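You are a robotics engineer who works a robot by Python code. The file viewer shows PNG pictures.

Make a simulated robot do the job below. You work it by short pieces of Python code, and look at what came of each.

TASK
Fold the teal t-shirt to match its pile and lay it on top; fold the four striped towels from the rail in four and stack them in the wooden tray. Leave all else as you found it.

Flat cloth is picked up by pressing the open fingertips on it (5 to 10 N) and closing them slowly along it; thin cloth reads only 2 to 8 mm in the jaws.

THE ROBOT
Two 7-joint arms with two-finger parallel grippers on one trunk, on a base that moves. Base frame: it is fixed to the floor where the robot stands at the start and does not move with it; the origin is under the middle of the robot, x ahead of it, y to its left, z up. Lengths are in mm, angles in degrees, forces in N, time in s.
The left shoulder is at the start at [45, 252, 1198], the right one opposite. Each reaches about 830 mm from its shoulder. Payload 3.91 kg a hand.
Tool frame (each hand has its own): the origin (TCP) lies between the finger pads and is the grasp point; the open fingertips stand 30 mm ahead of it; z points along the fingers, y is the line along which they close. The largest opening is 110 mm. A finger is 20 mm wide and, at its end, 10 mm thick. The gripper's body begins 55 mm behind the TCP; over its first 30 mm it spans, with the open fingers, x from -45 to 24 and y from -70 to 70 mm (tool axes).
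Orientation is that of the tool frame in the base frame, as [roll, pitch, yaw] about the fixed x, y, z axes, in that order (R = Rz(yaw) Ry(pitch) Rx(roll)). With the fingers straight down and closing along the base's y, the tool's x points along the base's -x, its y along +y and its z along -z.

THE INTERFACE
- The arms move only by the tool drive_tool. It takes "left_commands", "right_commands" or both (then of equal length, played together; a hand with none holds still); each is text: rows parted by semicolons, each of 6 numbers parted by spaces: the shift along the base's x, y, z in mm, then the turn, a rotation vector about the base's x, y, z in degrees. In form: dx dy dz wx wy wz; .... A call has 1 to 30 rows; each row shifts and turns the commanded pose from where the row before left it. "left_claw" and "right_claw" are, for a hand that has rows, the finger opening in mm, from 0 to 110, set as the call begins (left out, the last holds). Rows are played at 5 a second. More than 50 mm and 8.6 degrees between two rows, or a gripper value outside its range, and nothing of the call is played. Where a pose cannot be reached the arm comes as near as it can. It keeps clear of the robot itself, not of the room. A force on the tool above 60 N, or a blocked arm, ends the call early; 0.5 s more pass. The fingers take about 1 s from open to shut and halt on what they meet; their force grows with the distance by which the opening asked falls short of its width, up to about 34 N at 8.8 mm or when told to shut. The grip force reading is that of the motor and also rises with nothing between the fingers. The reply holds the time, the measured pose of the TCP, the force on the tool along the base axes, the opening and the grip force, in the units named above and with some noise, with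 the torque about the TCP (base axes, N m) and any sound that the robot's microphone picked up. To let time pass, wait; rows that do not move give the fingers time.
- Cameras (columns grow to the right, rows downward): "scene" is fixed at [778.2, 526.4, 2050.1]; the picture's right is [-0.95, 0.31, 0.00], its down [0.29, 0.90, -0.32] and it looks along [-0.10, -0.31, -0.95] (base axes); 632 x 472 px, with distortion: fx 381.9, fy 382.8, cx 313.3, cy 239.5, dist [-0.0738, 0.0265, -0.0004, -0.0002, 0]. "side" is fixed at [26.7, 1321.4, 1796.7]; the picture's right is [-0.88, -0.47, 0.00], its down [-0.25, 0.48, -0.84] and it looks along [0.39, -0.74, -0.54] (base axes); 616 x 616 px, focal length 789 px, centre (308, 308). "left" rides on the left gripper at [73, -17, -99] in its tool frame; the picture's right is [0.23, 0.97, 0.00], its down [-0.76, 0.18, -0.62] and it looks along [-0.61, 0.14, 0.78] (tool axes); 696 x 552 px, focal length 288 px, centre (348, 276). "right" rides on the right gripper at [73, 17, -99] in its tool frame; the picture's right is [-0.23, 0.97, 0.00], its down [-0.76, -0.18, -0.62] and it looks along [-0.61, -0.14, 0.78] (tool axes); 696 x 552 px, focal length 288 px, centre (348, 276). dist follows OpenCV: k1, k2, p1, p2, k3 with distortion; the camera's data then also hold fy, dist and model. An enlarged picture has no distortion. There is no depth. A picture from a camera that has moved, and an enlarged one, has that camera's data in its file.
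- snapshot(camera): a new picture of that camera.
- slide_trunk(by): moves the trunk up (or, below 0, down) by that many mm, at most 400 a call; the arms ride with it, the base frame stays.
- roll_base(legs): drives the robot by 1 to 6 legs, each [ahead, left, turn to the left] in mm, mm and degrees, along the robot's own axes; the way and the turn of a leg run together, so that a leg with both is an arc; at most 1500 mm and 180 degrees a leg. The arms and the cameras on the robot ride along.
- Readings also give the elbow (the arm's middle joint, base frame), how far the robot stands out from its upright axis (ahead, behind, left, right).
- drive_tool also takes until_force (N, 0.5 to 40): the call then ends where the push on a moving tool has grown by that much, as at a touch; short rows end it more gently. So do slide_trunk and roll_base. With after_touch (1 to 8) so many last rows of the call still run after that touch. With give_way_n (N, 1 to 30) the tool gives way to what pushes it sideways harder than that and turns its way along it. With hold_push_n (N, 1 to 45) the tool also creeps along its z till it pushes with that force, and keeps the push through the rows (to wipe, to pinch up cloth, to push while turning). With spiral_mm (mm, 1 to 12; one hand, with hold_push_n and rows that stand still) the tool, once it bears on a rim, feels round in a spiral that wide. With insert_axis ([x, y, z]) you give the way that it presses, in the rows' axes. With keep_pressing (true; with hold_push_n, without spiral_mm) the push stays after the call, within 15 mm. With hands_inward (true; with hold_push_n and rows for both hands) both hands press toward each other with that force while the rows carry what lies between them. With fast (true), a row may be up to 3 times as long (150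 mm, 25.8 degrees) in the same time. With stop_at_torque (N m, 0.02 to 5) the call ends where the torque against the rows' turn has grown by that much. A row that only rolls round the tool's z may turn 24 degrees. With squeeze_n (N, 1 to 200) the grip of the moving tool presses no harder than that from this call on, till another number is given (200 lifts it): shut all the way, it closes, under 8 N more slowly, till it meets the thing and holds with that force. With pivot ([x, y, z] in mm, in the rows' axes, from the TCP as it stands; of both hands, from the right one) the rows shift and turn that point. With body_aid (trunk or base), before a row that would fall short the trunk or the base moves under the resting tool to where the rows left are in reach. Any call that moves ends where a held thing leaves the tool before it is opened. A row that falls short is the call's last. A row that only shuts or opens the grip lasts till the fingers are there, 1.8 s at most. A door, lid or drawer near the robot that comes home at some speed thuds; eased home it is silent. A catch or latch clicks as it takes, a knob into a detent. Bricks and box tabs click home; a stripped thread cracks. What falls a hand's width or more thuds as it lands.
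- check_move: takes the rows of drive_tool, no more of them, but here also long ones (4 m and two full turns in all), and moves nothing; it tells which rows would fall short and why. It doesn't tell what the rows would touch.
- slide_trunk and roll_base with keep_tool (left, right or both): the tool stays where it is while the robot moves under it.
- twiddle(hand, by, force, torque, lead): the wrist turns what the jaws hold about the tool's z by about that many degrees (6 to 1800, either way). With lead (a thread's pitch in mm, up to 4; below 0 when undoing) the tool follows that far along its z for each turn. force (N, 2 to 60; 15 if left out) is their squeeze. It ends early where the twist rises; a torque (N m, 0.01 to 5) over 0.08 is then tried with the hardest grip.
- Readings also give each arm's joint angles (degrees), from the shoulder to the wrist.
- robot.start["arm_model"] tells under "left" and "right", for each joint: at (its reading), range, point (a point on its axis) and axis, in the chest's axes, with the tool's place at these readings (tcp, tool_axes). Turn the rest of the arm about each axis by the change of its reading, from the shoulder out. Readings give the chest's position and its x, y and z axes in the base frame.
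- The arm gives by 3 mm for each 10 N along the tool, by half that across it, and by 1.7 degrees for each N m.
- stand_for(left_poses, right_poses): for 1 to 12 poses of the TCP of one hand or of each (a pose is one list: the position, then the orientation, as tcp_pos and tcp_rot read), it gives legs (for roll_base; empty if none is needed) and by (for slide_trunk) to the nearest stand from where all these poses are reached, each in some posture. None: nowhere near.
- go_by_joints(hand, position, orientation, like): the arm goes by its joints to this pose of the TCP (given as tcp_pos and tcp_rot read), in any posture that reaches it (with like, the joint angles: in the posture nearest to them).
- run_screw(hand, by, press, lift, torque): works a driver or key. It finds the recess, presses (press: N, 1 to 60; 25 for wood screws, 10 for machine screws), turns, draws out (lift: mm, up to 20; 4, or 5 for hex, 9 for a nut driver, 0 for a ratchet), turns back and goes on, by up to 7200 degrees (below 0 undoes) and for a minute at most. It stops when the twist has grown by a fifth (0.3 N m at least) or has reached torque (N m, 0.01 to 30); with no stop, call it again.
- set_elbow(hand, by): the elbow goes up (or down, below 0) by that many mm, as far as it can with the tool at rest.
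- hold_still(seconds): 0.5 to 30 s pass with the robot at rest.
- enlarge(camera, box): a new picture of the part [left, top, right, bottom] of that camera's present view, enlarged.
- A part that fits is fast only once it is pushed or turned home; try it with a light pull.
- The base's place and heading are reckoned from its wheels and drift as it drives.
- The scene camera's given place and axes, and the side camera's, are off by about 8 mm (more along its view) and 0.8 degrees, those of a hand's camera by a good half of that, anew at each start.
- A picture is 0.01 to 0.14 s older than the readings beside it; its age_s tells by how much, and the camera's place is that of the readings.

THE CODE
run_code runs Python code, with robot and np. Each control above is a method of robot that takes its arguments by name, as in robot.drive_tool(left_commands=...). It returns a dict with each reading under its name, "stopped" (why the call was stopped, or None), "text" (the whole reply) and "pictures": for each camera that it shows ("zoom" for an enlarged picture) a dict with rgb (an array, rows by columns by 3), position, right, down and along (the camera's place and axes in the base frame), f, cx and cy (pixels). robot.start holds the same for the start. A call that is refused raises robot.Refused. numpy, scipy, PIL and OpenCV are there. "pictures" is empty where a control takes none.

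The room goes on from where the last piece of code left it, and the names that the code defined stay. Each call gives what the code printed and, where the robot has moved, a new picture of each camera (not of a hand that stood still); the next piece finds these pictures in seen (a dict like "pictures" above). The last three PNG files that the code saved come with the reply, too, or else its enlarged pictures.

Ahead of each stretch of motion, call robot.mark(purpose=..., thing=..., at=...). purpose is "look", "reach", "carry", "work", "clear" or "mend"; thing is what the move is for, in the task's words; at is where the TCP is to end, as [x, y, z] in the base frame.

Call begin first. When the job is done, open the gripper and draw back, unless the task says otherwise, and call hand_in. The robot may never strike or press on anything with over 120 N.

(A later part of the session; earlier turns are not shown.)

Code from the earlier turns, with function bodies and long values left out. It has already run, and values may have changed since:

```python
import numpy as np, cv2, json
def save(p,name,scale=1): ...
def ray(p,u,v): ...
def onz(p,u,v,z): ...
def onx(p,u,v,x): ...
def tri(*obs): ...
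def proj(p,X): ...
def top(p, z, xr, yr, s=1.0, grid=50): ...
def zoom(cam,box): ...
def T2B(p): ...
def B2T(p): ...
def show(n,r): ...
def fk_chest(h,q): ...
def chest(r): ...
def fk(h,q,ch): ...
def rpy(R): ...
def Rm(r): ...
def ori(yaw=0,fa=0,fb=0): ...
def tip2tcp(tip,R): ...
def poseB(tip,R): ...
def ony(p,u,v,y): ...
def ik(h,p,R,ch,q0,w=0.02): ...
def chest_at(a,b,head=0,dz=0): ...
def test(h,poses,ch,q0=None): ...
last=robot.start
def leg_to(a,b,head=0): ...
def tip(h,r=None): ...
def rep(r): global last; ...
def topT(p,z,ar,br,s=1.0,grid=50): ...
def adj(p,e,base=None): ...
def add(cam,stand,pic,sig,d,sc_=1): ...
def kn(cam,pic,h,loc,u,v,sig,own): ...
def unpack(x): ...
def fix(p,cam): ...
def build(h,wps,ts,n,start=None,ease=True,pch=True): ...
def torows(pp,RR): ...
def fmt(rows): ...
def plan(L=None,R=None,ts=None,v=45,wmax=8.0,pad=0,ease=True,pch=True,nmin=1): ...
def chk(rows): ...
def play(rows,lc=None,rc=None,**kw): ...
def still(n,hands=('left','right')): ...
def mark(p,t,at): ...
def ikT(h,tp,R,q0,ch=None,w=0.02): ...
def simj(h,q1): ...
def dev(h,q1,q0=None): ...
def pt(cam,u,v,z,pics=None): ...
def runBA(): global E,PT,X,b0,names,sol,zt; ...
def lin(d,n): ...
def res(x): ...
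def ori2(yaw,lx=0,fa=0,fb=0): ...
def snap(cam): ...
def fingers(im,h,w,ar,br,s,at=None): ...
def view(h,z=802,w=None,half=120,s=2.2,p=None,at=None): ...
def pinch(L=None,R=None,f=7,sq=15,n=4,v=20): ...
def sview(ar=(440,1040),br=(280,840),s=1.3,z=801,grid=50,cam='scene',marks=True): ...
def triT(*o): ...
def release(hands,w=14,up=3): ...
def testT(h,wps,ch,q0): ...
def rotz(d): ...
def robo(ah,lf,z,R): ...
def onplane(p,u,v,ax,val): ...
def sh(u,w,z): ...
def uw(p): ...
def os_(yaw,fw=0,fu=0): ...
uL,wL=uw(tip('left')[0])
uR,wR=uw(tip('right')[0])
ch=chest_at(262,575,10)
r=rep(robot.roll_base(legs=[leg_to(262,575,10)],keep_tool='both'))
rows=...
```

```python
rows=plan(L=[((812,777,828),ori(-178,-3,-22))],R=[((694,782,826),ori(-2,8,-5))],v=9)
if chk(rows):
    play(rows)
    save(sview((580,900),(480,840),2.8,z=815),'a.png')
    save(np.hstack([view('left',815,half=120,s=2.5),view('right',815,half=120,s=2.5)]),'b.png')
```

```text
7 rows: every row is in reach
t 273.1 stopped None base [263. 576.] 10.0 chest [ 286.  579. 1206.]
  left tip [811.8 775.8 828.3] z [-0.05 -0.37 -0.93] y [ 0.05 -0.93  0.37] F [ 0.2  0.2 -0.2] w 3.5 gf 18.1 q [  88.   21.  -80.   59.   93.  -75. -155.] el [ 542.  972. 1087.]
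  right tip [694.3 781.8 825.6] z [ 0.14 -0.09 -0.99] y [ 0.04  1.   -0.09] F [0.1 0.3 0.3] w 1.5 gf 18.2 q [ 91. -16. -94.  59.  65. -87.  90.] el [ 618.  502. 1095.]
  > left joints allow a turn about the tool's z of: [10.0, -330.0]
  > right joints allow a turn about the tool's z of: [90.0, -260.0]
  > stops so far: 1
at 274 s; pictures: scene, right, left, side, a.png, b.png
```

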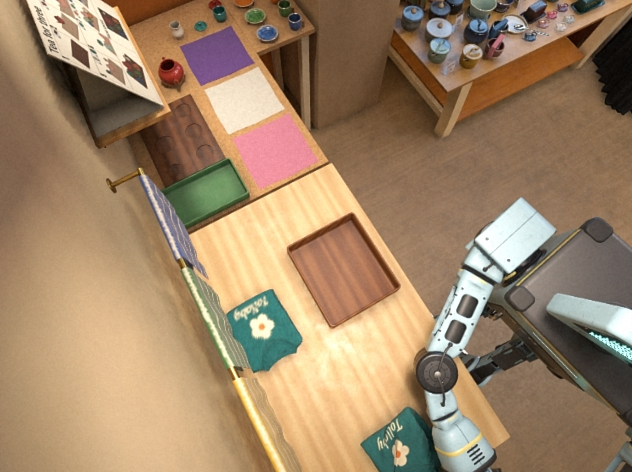

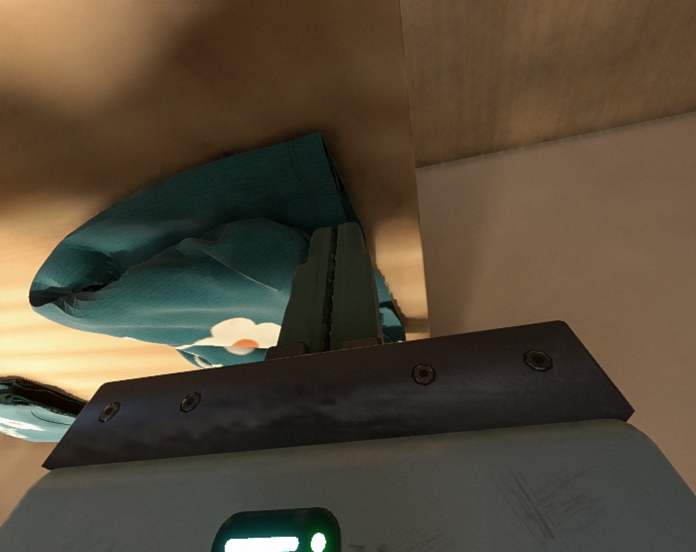

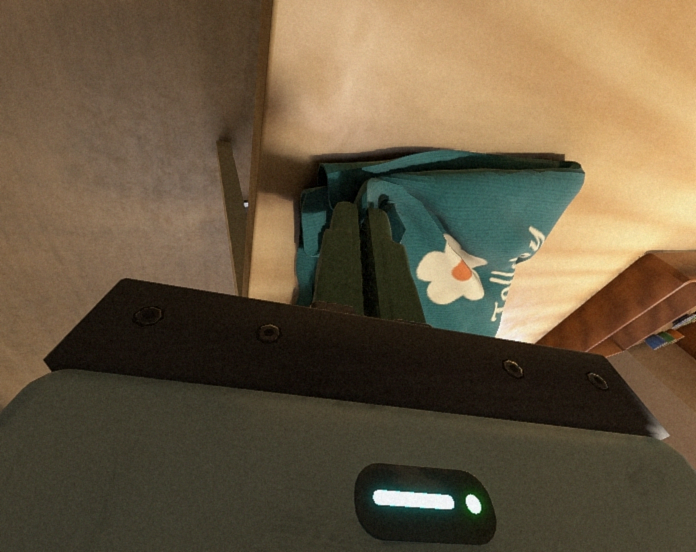

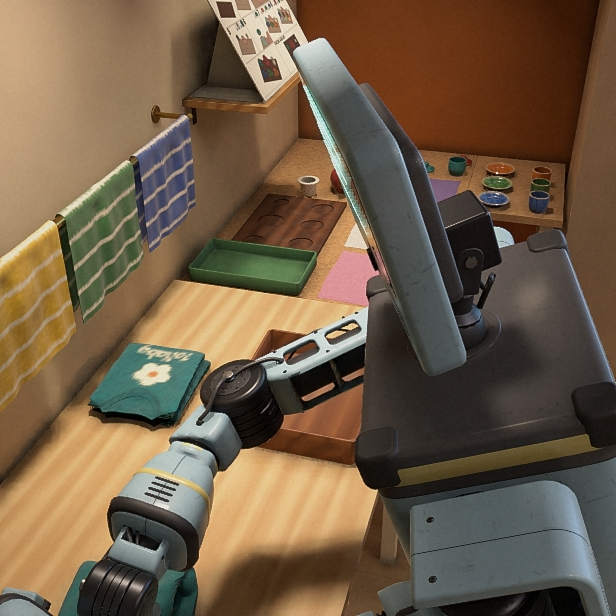

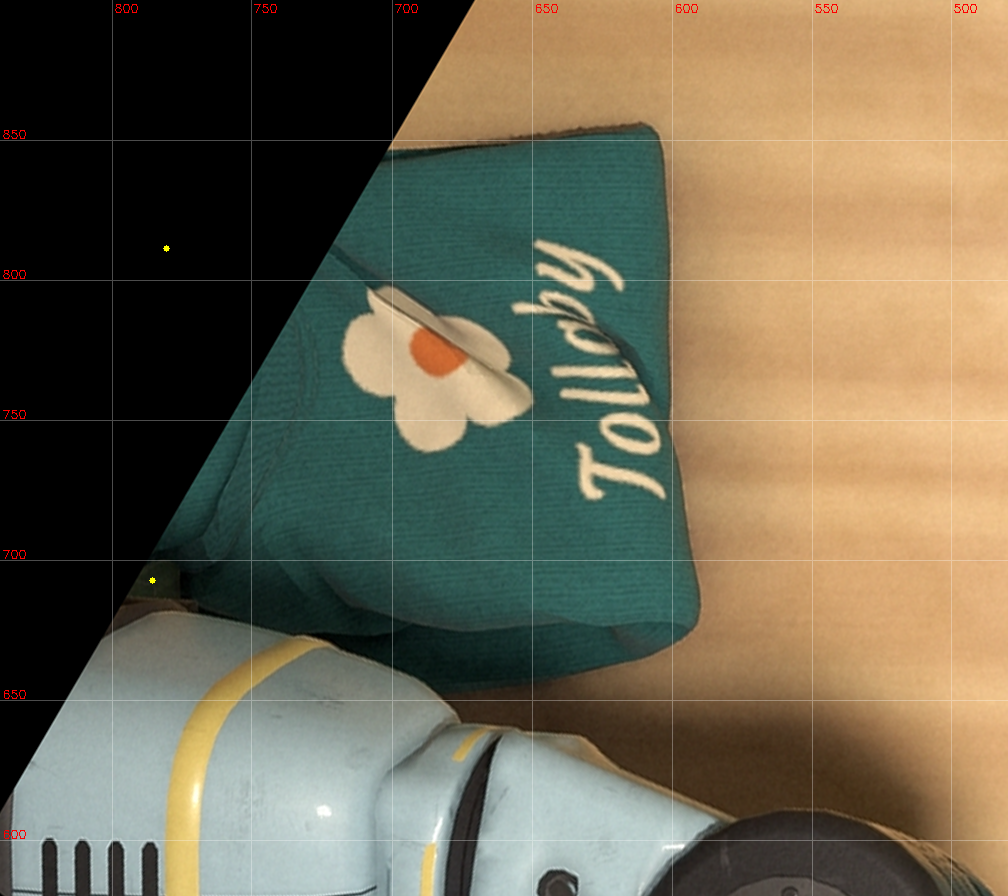

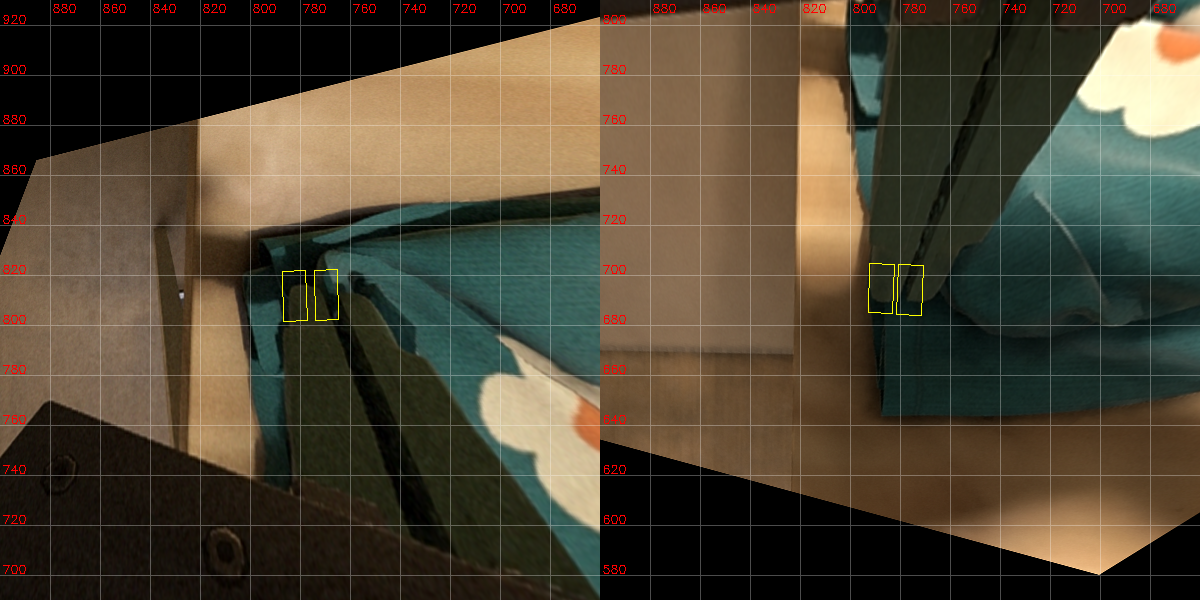

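```python
mark('mend','teal t-shirt',(690,628,1018))
rows=plan(L=[((809,725,925),ori(-176,-3,-14)),((810,614,1012),ori(-176,0,-5))],R=[((690,738,925),ori(2,8,-2)),((690,626,1018),ori(4,8,0))],v=26)
if chk(rows):
    play(rows)
    save(sview((580,900),(480,840),2.8,z=810),'a.png')
    save(snap('right'),'b.png',1.3);save(snap('left'),'c.png',1.3)
```

```text
11 rows: every row is in reach
t 276.7 stopped None base [263. 576.] 10.0 chest [ 286.  579. 1206.]
  left tip [ 809.6  614.1 1011.6] z [-0.   -0.09 -1.  ] y [ 0.07 -0.99  0.09] F [-0.1  0.4 -0.1] w 3.3 gf 18.1 q [ 109.   -1.  -83.   60.   89.  -92. -125.] el [ 594.  852. 1200.]
  right tip [ 689.9  625.5 1018.4] z [ 0.14  0.   -0.99] y [-0.08  1.   -0.01] F [ 0.3  0.5 -0.1] w 1.5 gf 18.2 q [108.  18. -81. 107.  83. -99.  94.] el [ 682.  321. 1192.]
  > left joints allow a turn about the tool's z of: [40.0, -290.0]
  > right joints allow a turn about the tool's z of: [80.0, -200.0]
  > stops so far: 1
at 277 s; pictures: scene, right, left, side, a.png, b.png, c.png
```

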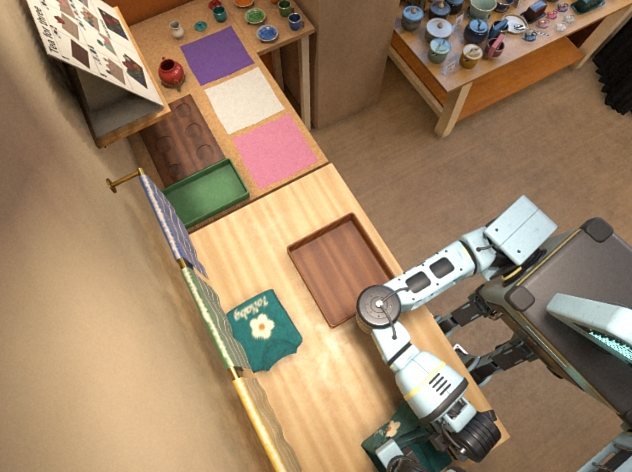

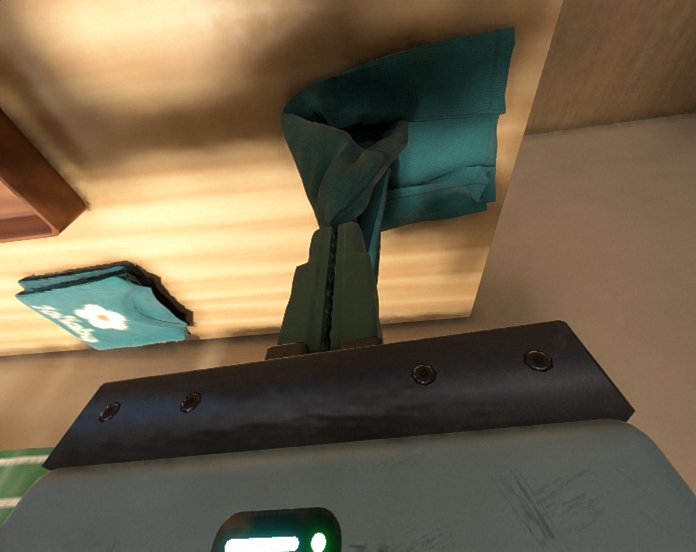

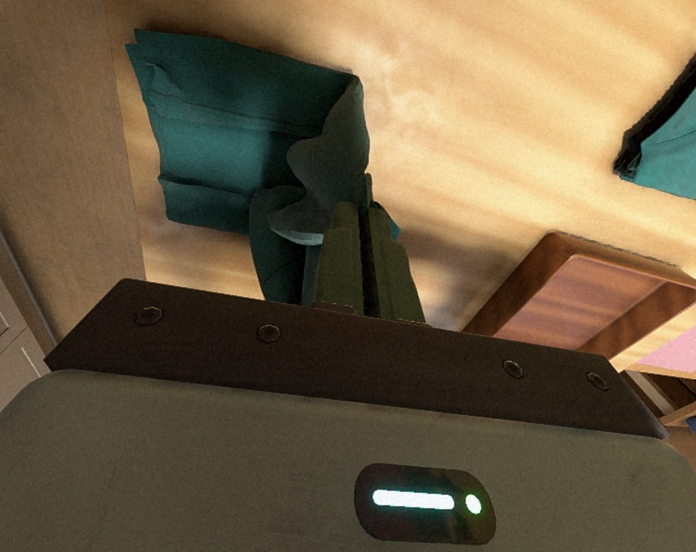

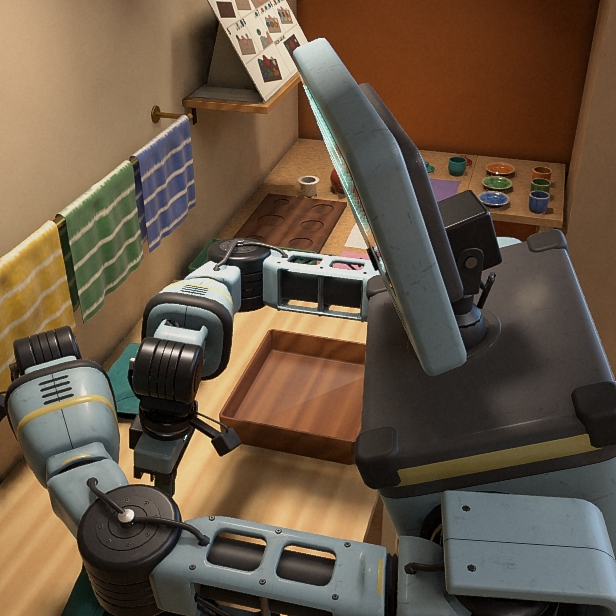

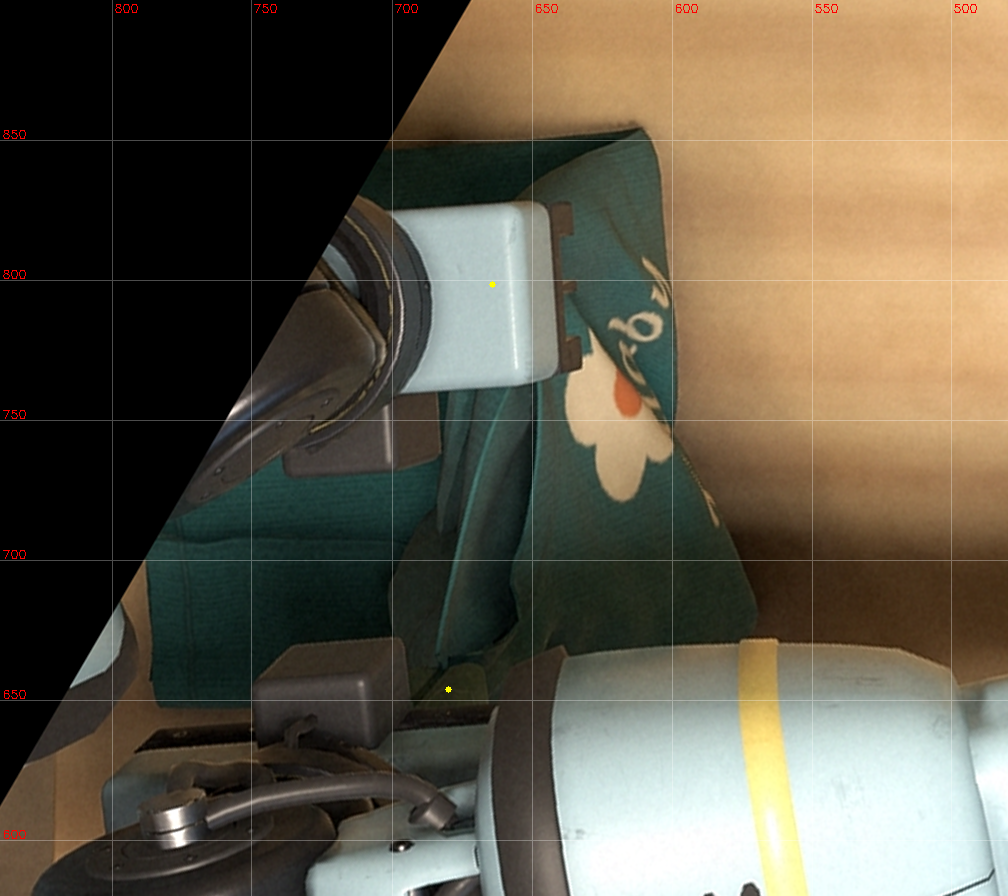

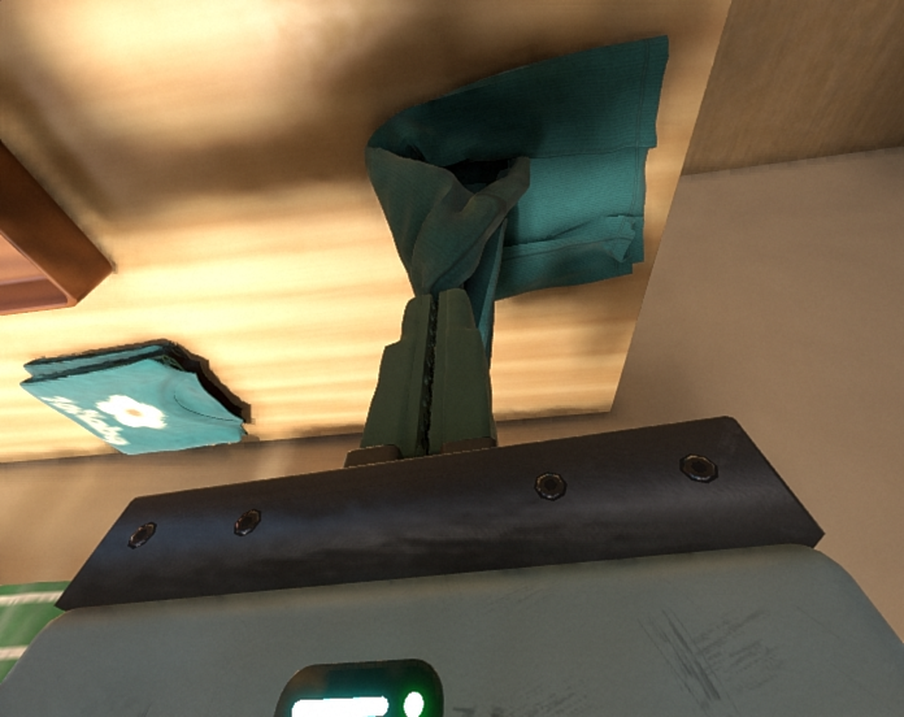

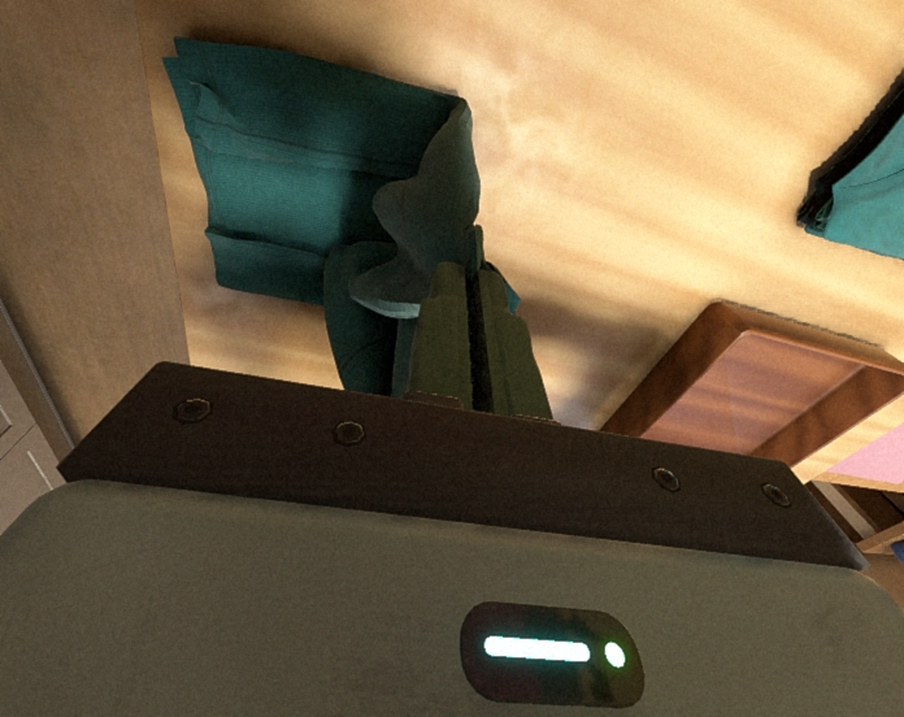

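```python
save(sview((820,1100),(20,340),3.0,z=828,grid=20,marks=False),'a.png')
save(zoom('right',[260,10,540,260]),'b.png',1.4)
save(zoom('left',[110,10,420,310]),'c.png',1.4)
```

```text
at 277 s; pictures: a.png, b.png, c.png
```

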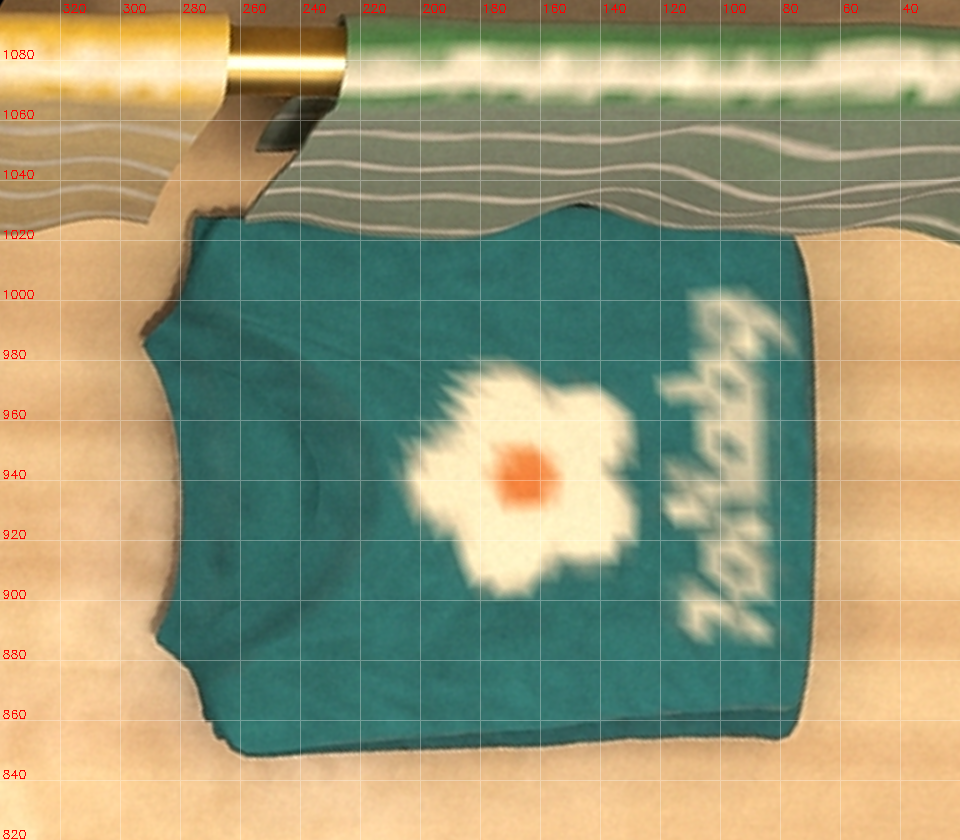

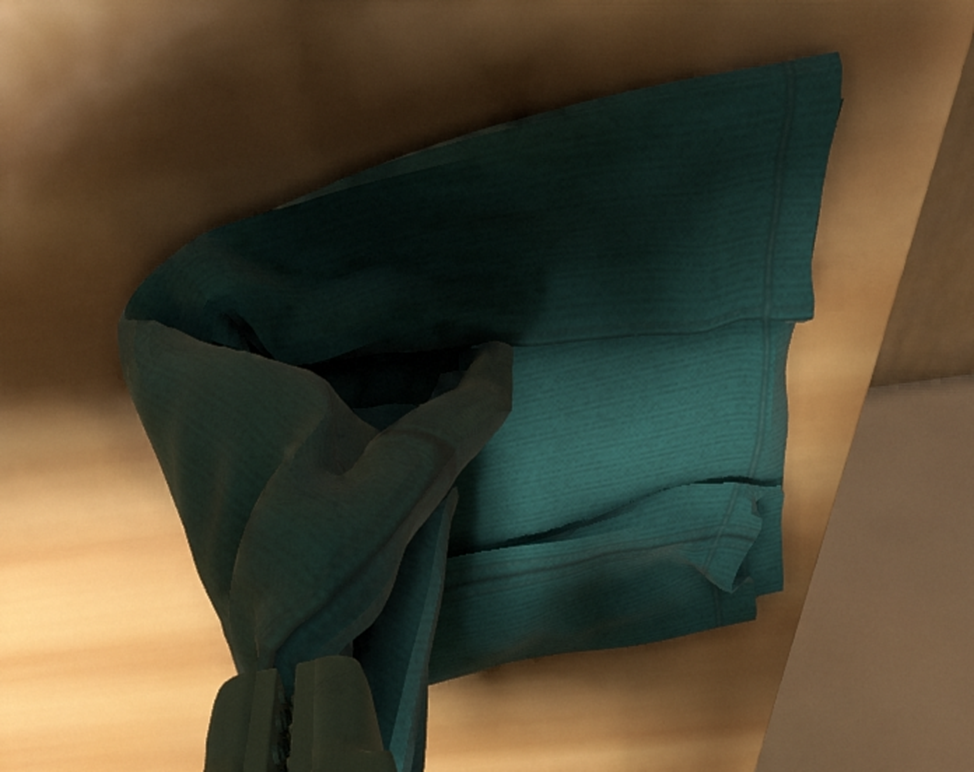

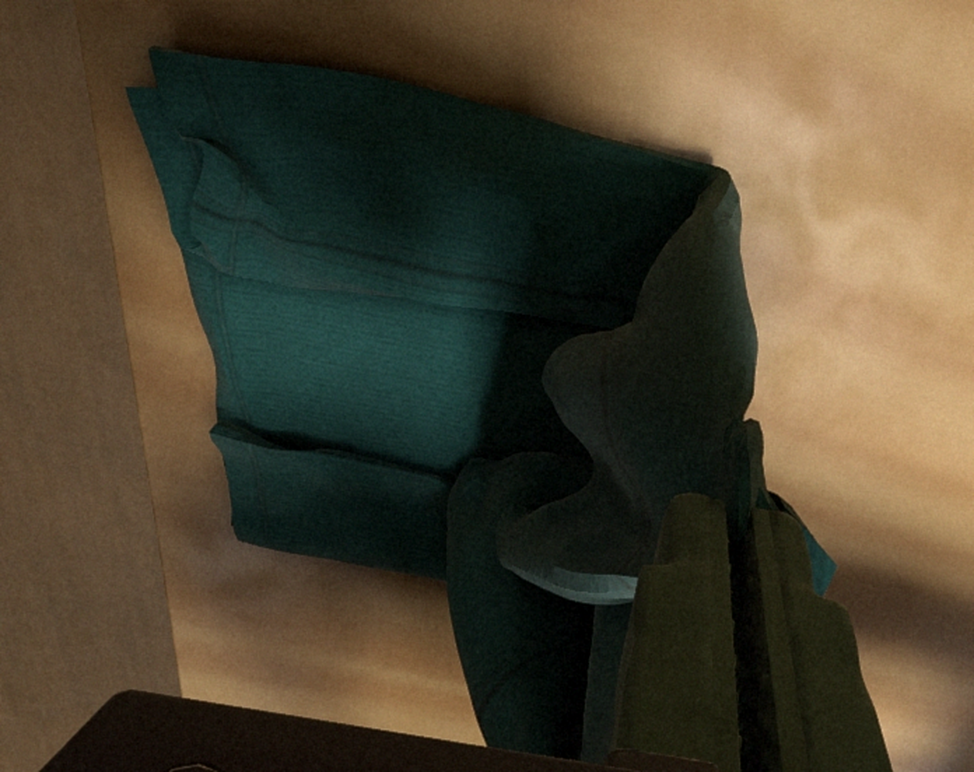

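```python
mark('work','teal t-shirt',(684,808,830))
Lw=[];Rw=[]
for th,t in ((65,.25),(45,.5),(25,.75),(7,1)):
    c,s=np.cos(np.radians(th)),np.sin(np.radians(th))
    Lw.append(((810-5*t,605+198*c,812+198*s),ori(-176,-3*t,-5-17*t)))
    Rw.append(((690-6*t,600+212*c,812+212*s),ori(4,8,6*t)))
rows=plan(L=Lw,R=Rw,v=22)
if chk(rows):
    play(rows)
    save(sview((600,900),(540,840),3.2,z=815),'a.png')
    save(np.hstack([view('left',815,half=130,s=2.3),view('right',815,half=130,s=2.3)]),'b.png')
```

```text
15 rows: every row is in reach
t 280.4 stopped None base [263. 576.] 10.0 chest [ 286.  579. 1206.]
  left tip [805.7 801.9 836.5] z [-0.05 -0.37 -0.93] y [ 0.07 -0.93  0.37] F [0.5 0.4 0.1] w 3.3 gf 18.0 q [  88.   25.  -79.   62.   94.  -76. -154.] el [ 532.  993. 1091.]
  right tip [684.9 811.2 837.5] z [ 0.14  0.1  -0.99] y [-0.07  0.99  0.09] F [0.  0.2 0.2] w 1.5 gf 18.3 q [ 92. -12. -94.  67.  66. -77.  89.] el [ 630.  484. 1100.]
  > left joints allow a turn about the tool's z of: [10.0, -330.0]
  > right joints allow a turn about the tool's z of: [90.0, -260.0]
  > stops so far: 1
at 280 s; pictures: scene, right, left, side, a.png, b.png
```

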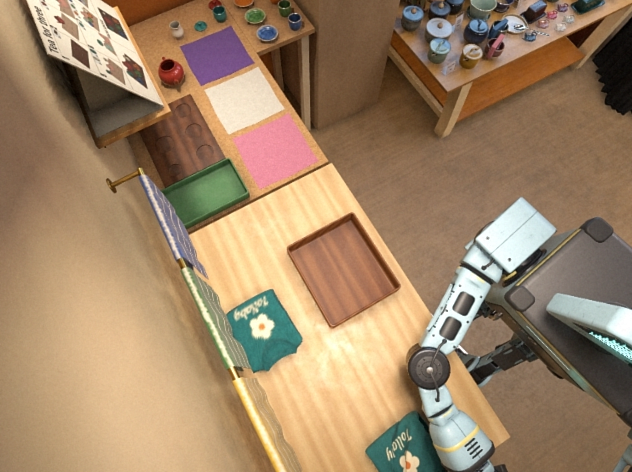

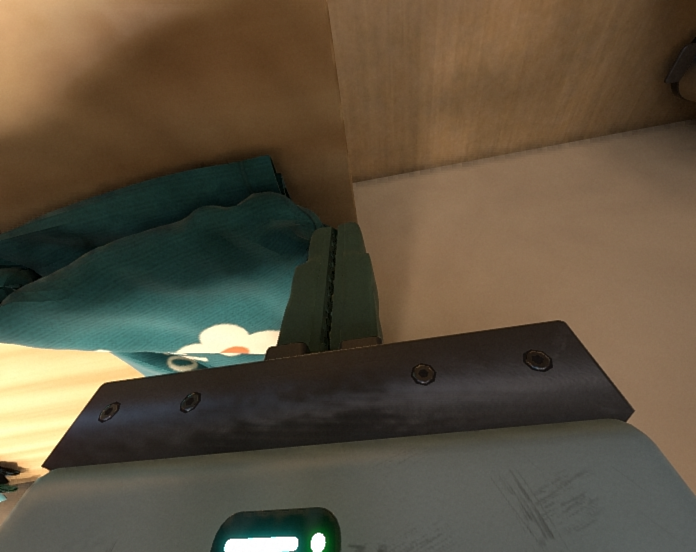

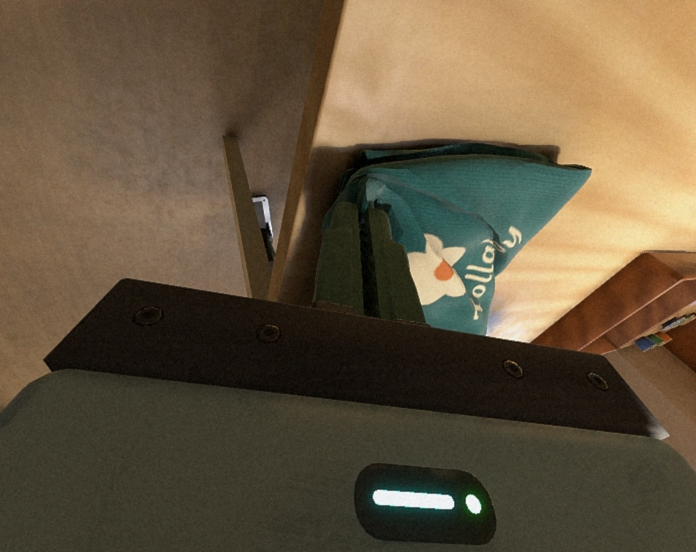

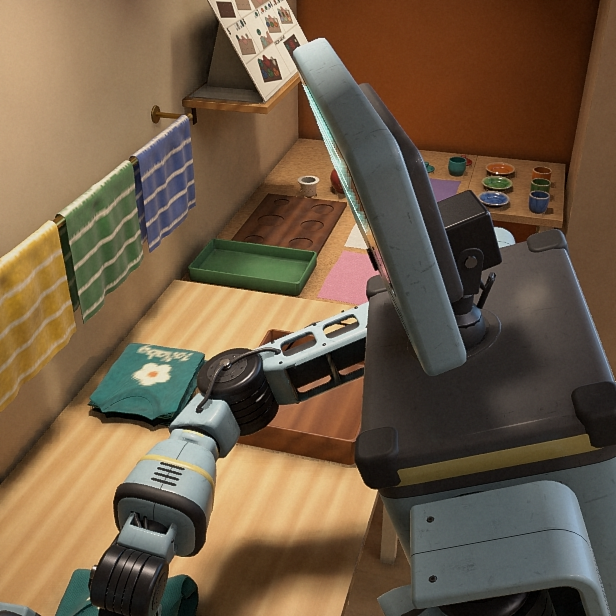

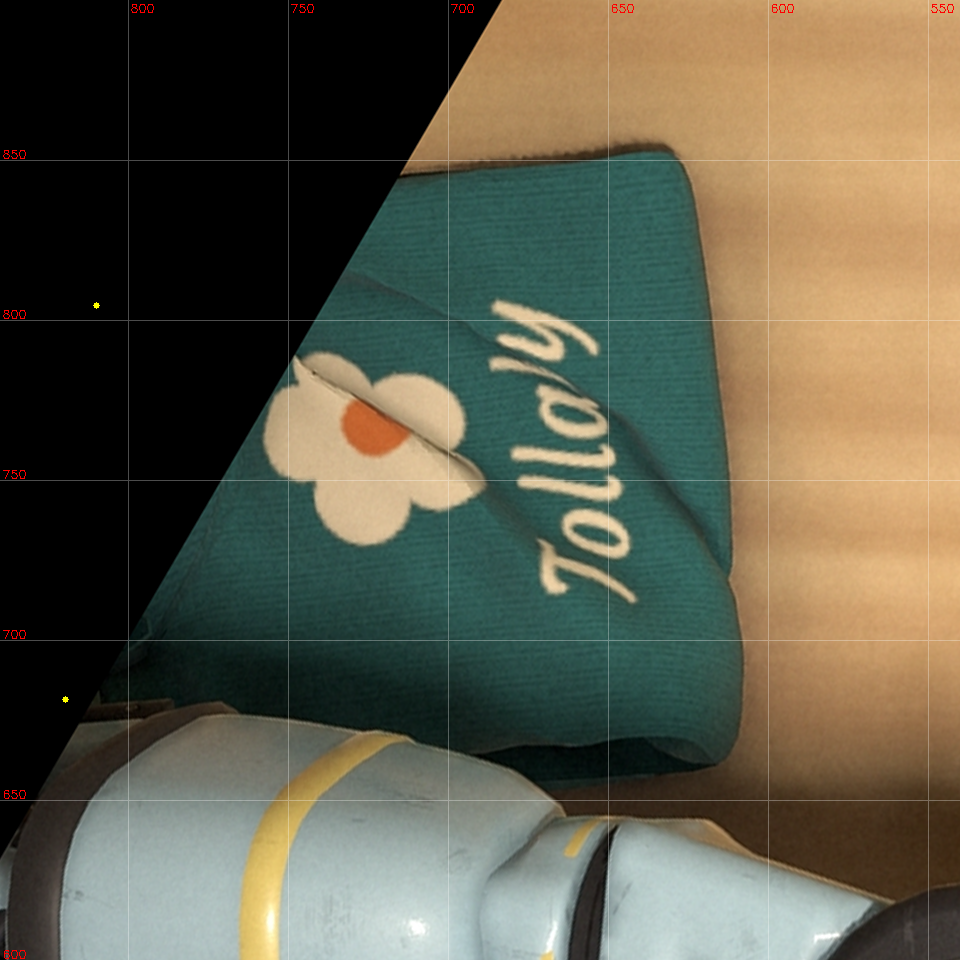

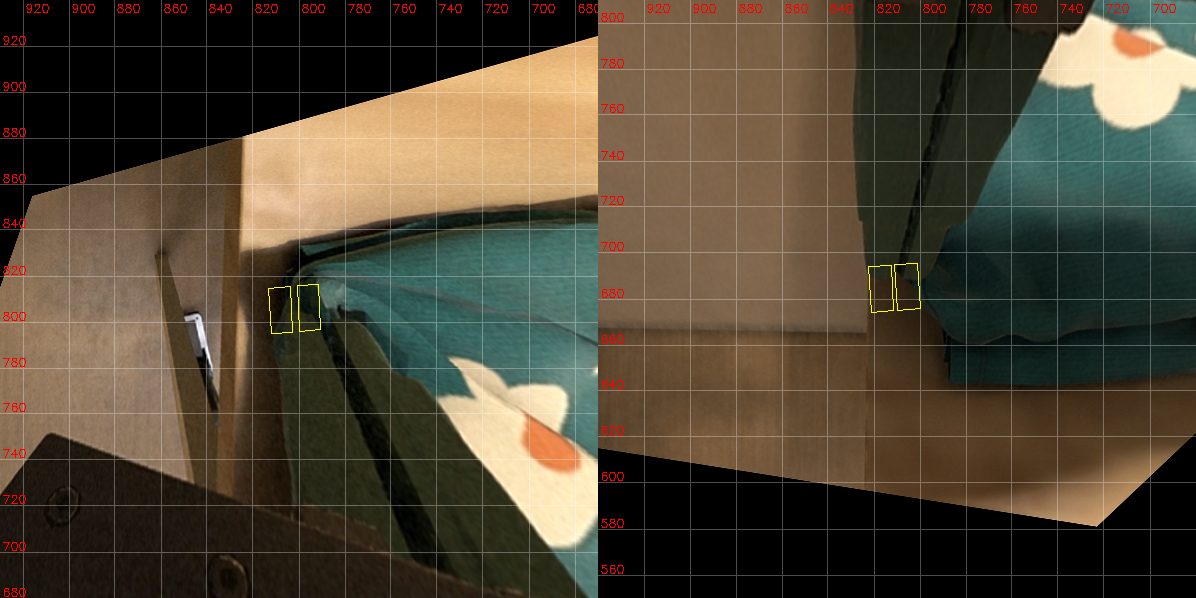

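```python
play(plan(L=[((805,800,820),ori(-176,-3,-26))],R=[((685,812,815),ori(4,8,2))],v=9))
mark('clear','teal t-shirt',(685,822,880))
release(('left','right'),w=18,up=0)
rows=plan(L=[((805,815,826),ori(-176,-3,-26)),((808,822,865),ori(-172,-1,-20)),((830,770,925),ori(-140,5,-8))],R=[((685,826,818),ori(4,8,4)),((684,826,858),ori(4,9,6)),((660,680,920),ori(2,14,8))],v=35)
if chk(rows):
    play(rows)
    save(np.hstack([view('left',815,half=150,s=2),view('right',815,half=150,s=2)]),'b.png')
```

```text
t 281.5 stopped None base [263. 576.] 10.0 chest [ 286.  579. 1206.]
  left tip [804.9 800.8 819.9] z [-0.05 -0.44 -0.9 ] y [ 0.08 -0.9   0.43] F [0.5 1.  0.3] w 3.3 gf 17.6 q [  86.   24.  -77.   58.   96.  -74. -159.] el [ 527.  990. 1077.]
  right tip [684.  811.8 815.4] z [ 0.14  0.04 -0.99] y [-0.07  1.    0.03] F [0.2 0.2 0.2] w 1.5 gf 17.8 q [ 90. -16. -96.  60.  66. -78.  86.] el [ 617.  503. 1092.]
  > left joints allow a turn about the tool's z of: [10.0, -330.0]
  > right joints allow a turn about the tool's z of: [90.0, -200.0]
  > stops so far: 1
t 282.6 stopped None base [263. 576.] 10.0 chest [ 286.  579. 1206.]
  left tip [804.9 800.7 820.1] z [-0.05 -0.44 -0.9 ] y [ 0.08 -0.9   0.43] F [0.6 0.7 0. ] w 18.5 gf 0.1 q [  86.   24.  -77.   59.   96.  -74. -159.] el [ 527.  990. 1077.]
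  right tip [684.  811.8 815.6] z [ 0.14  0.04 -0.99] y [-0.07  1.    0.03] F [-0.1  0.1  0.2] w 17.6 gf 0.0 q [ 90. -16. -96.  60.  66. -78.  86.] el [ 617.  503. 1093.]
  > left joints allow a turn about the tool's z of: [10.0, -330.0]
  > right joints allow a turn about the tool's z of: [90.0, -200.0]
  > stops so far: 1
9 rows: every row is in reach
t 284.8 stopped None base [263. 576.] 10.0 chest [ 286.  579. 1206.]
  left tip [829.5 769.9 924.8] z [ 0.09 -0.15 -0.99] y [ 0.64 -0.75  0.17] F [0.3 0.  0. ] w 18.5 gf 0.1 q [  99.   21.  -83.   72.   83.  -81. -100.] el [ 556.  977. 1145.]
  right tip [660.2 680.4 920.1] z [ 0.24  0.14 -0.96] y [-0.05  0.99  0.13] F [-0.7  0.2  0. ] w 17.6 gf 0.0 q [ 99.  12. -92. 111.  63. -87. 107.] el [ 676.  350. 1137.]
  > left joints allow a turn about the tool's z of: [70.0, -270.0]
  > right joints allow a turn about the tool's z of: [90.0, -290.0]
  > stops so far: 1
at 285 s; pictures: scene, right, left, side, b.png
```

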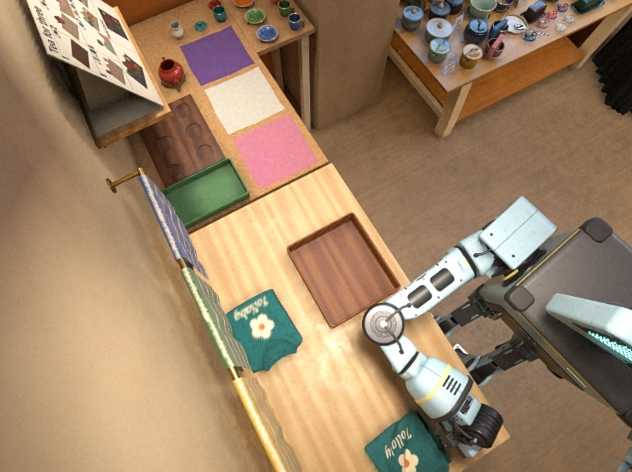

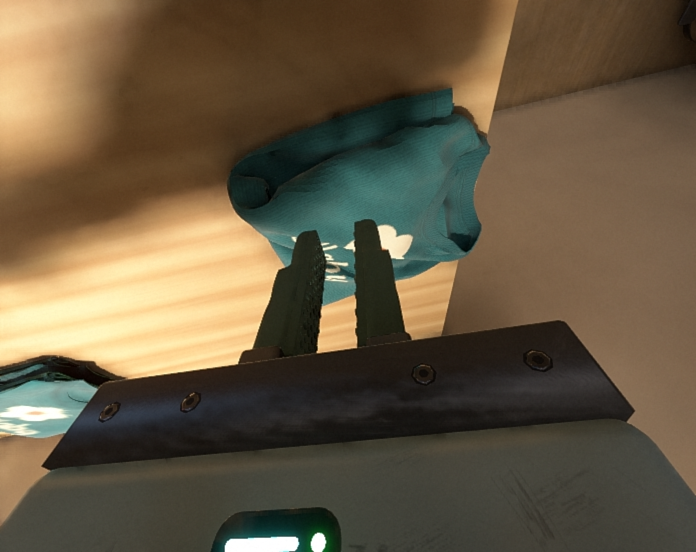

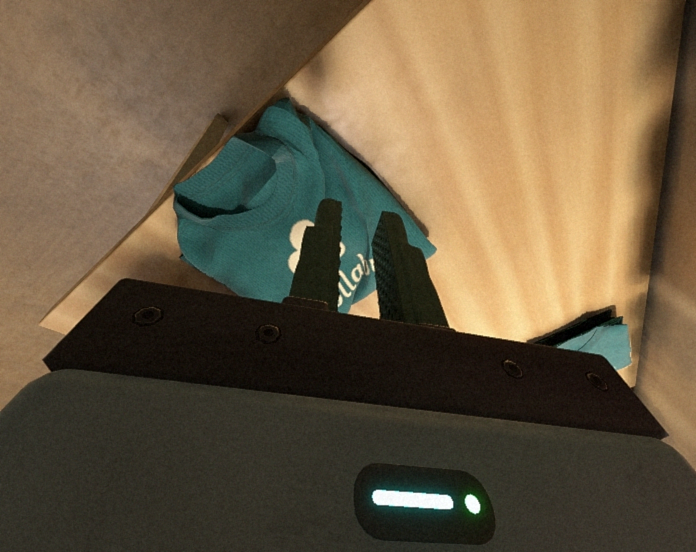

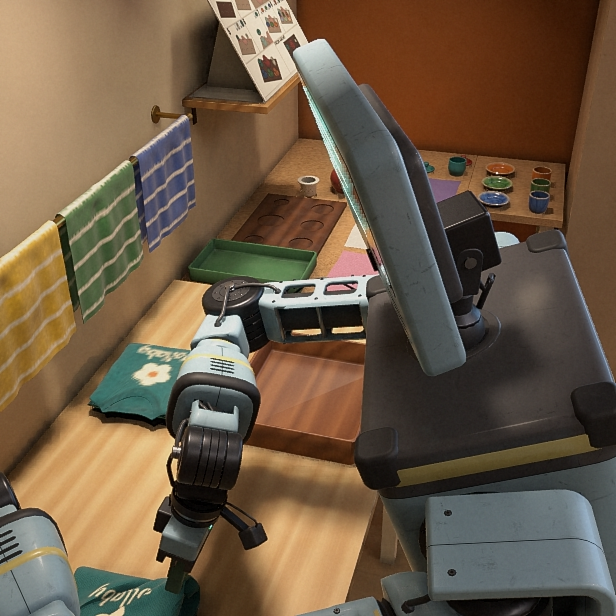

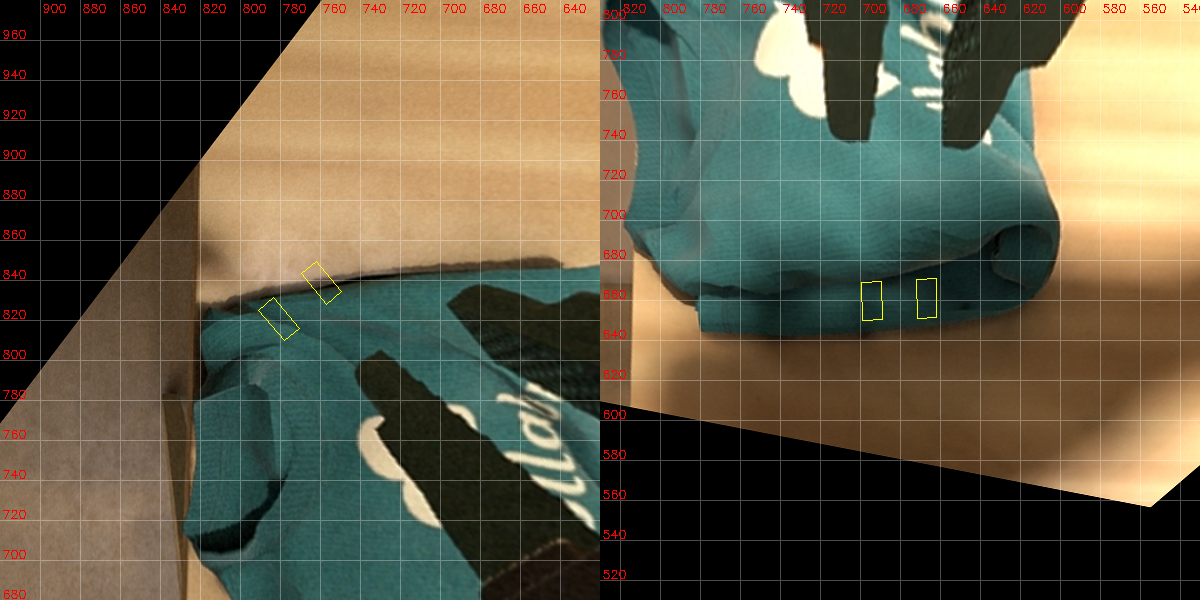

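```python
save(zoom('left',[150,80,380,300]),'a.png',1.4)
save(zoom('right',[210,70,510,310]),'b.png',1.5)
save(sview((600,900),(540,840),3.2,z=815),'c.png')
```

```text
at 285 s; pictures: a.png, b.png, c.png
```

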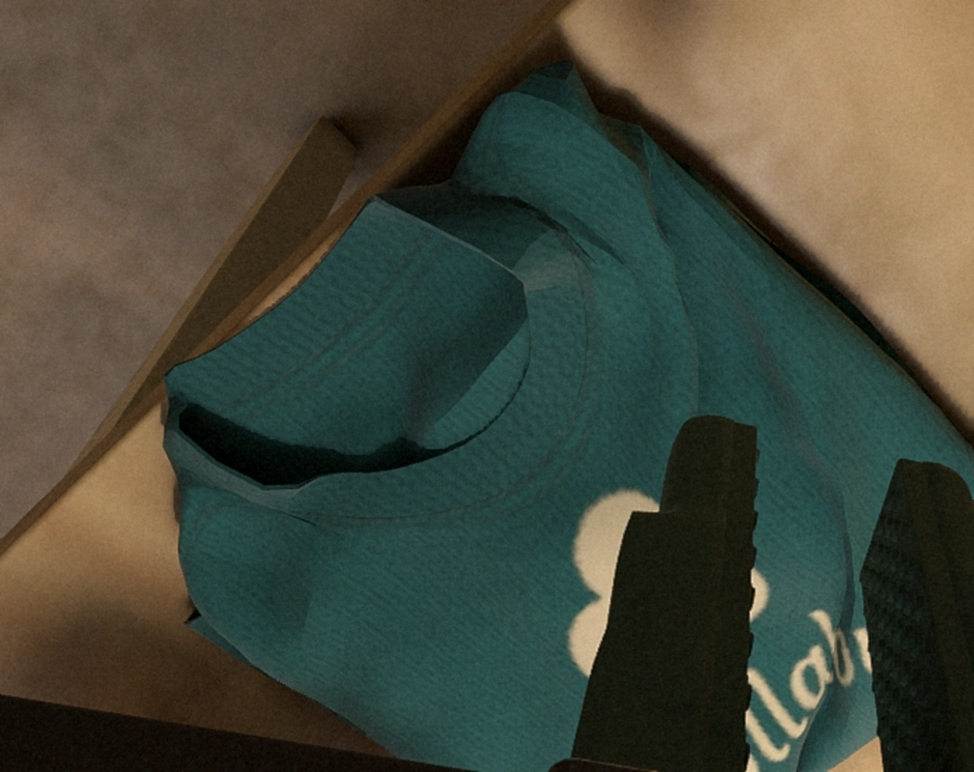

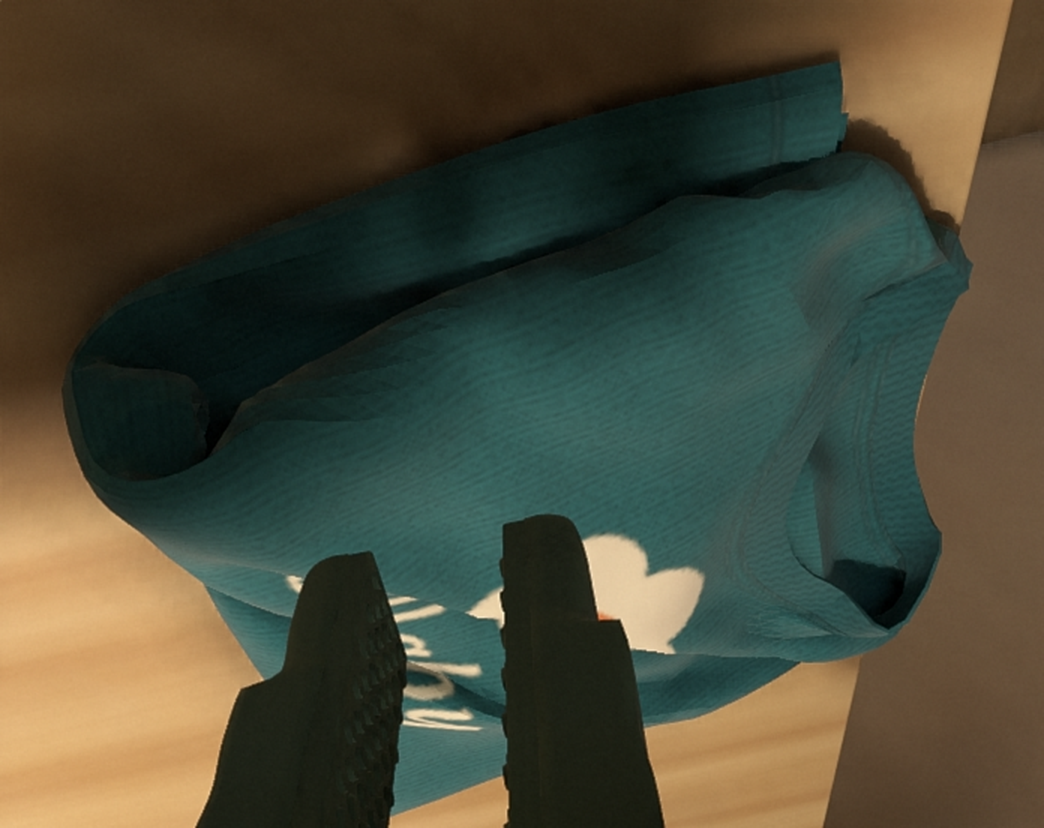

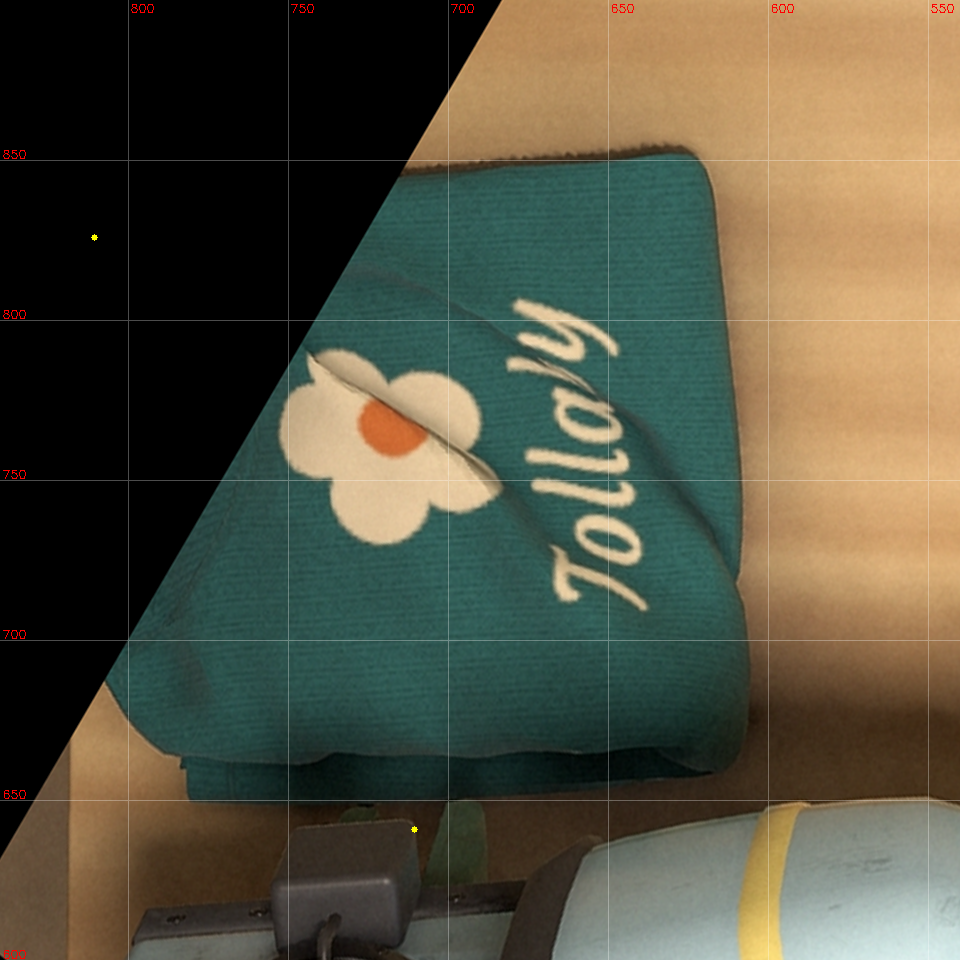

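```python
mark('reach','teal t-shirt',(835,630,812))
rep(robot.roll_base(legs=[leg_to(240,520,3)]))
rows=plan(L=[((825,640,900),ori(-50,16,8)),((832,620,852),ori(4,22,14))],R=[((655,590,900),ori(3,20,12)),((680,606,856),ori(4,22,14))])
if chk(rows):
    play(rows,lc=36,rc=38)
    save(np.hstack([view('left',812,half=90,s=3.2),view('right',815,half=90,s=3.2)]),'a.png')
```

```text
t 286.6 stopped None base [236. 518.] 3.3 chest [ 264.  520. 1205.]
  left tip [825.9 644.9 924.5] z [ 0.07 -0.15 -0.99] y [ 0.54 -0.82  0.17] F [ 0.5  0.1 -0.1] w 18.5 gf 0.1 q [  99.   21.  -83.   72.   83.  -81. -100.] el [ 579.  883. 1145.]
  right tip [647.5 576.1 919.5] z [ 0.25  0.1  -0.96] y [0.07 0.99 0.12] F [0.1 0.5 0.1] w 17.6 gf 0.0 q [ 99.  12. -92. 111.  63. -87. 107.] el [ 624.  245. 1137.]
  > stops so far: 1
20 rows: every row is in reach
t 291.0 stopped None base [236. 518.] 3.3 chest [ 264.  520. 1206.]
  left tip [832.  619.8 852. ] z [ 0.37  0.24 -0.9 ] y [-0.11  0.97  0.21] F [-0.1 -0.5  0.4] w 36.3 gf 0.0 q [ 85.  10. -80.  75.  39. -90.  64.] el [ 572.  818. 1067.]
  right tip [679.3 605.1 855.9] z [ 0.37  0.23 -0.9 ] y [-0.11  0.97  0.21] F [ 0.1  0.4 -0.1] w 37.6 gf 0.0 q [ 93.  12. -99. 105.  46. -74. 100.] el [ 615.  249. 1101.]
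  > left joints allow a turn about the tool's z of: [250.0, -80.0]
  > right joints allow a turn about the tool's z of: [80.0, -180.0]
  > stops so far: 1
at 291 s; pictures: scene, right, left, side, a.png
```

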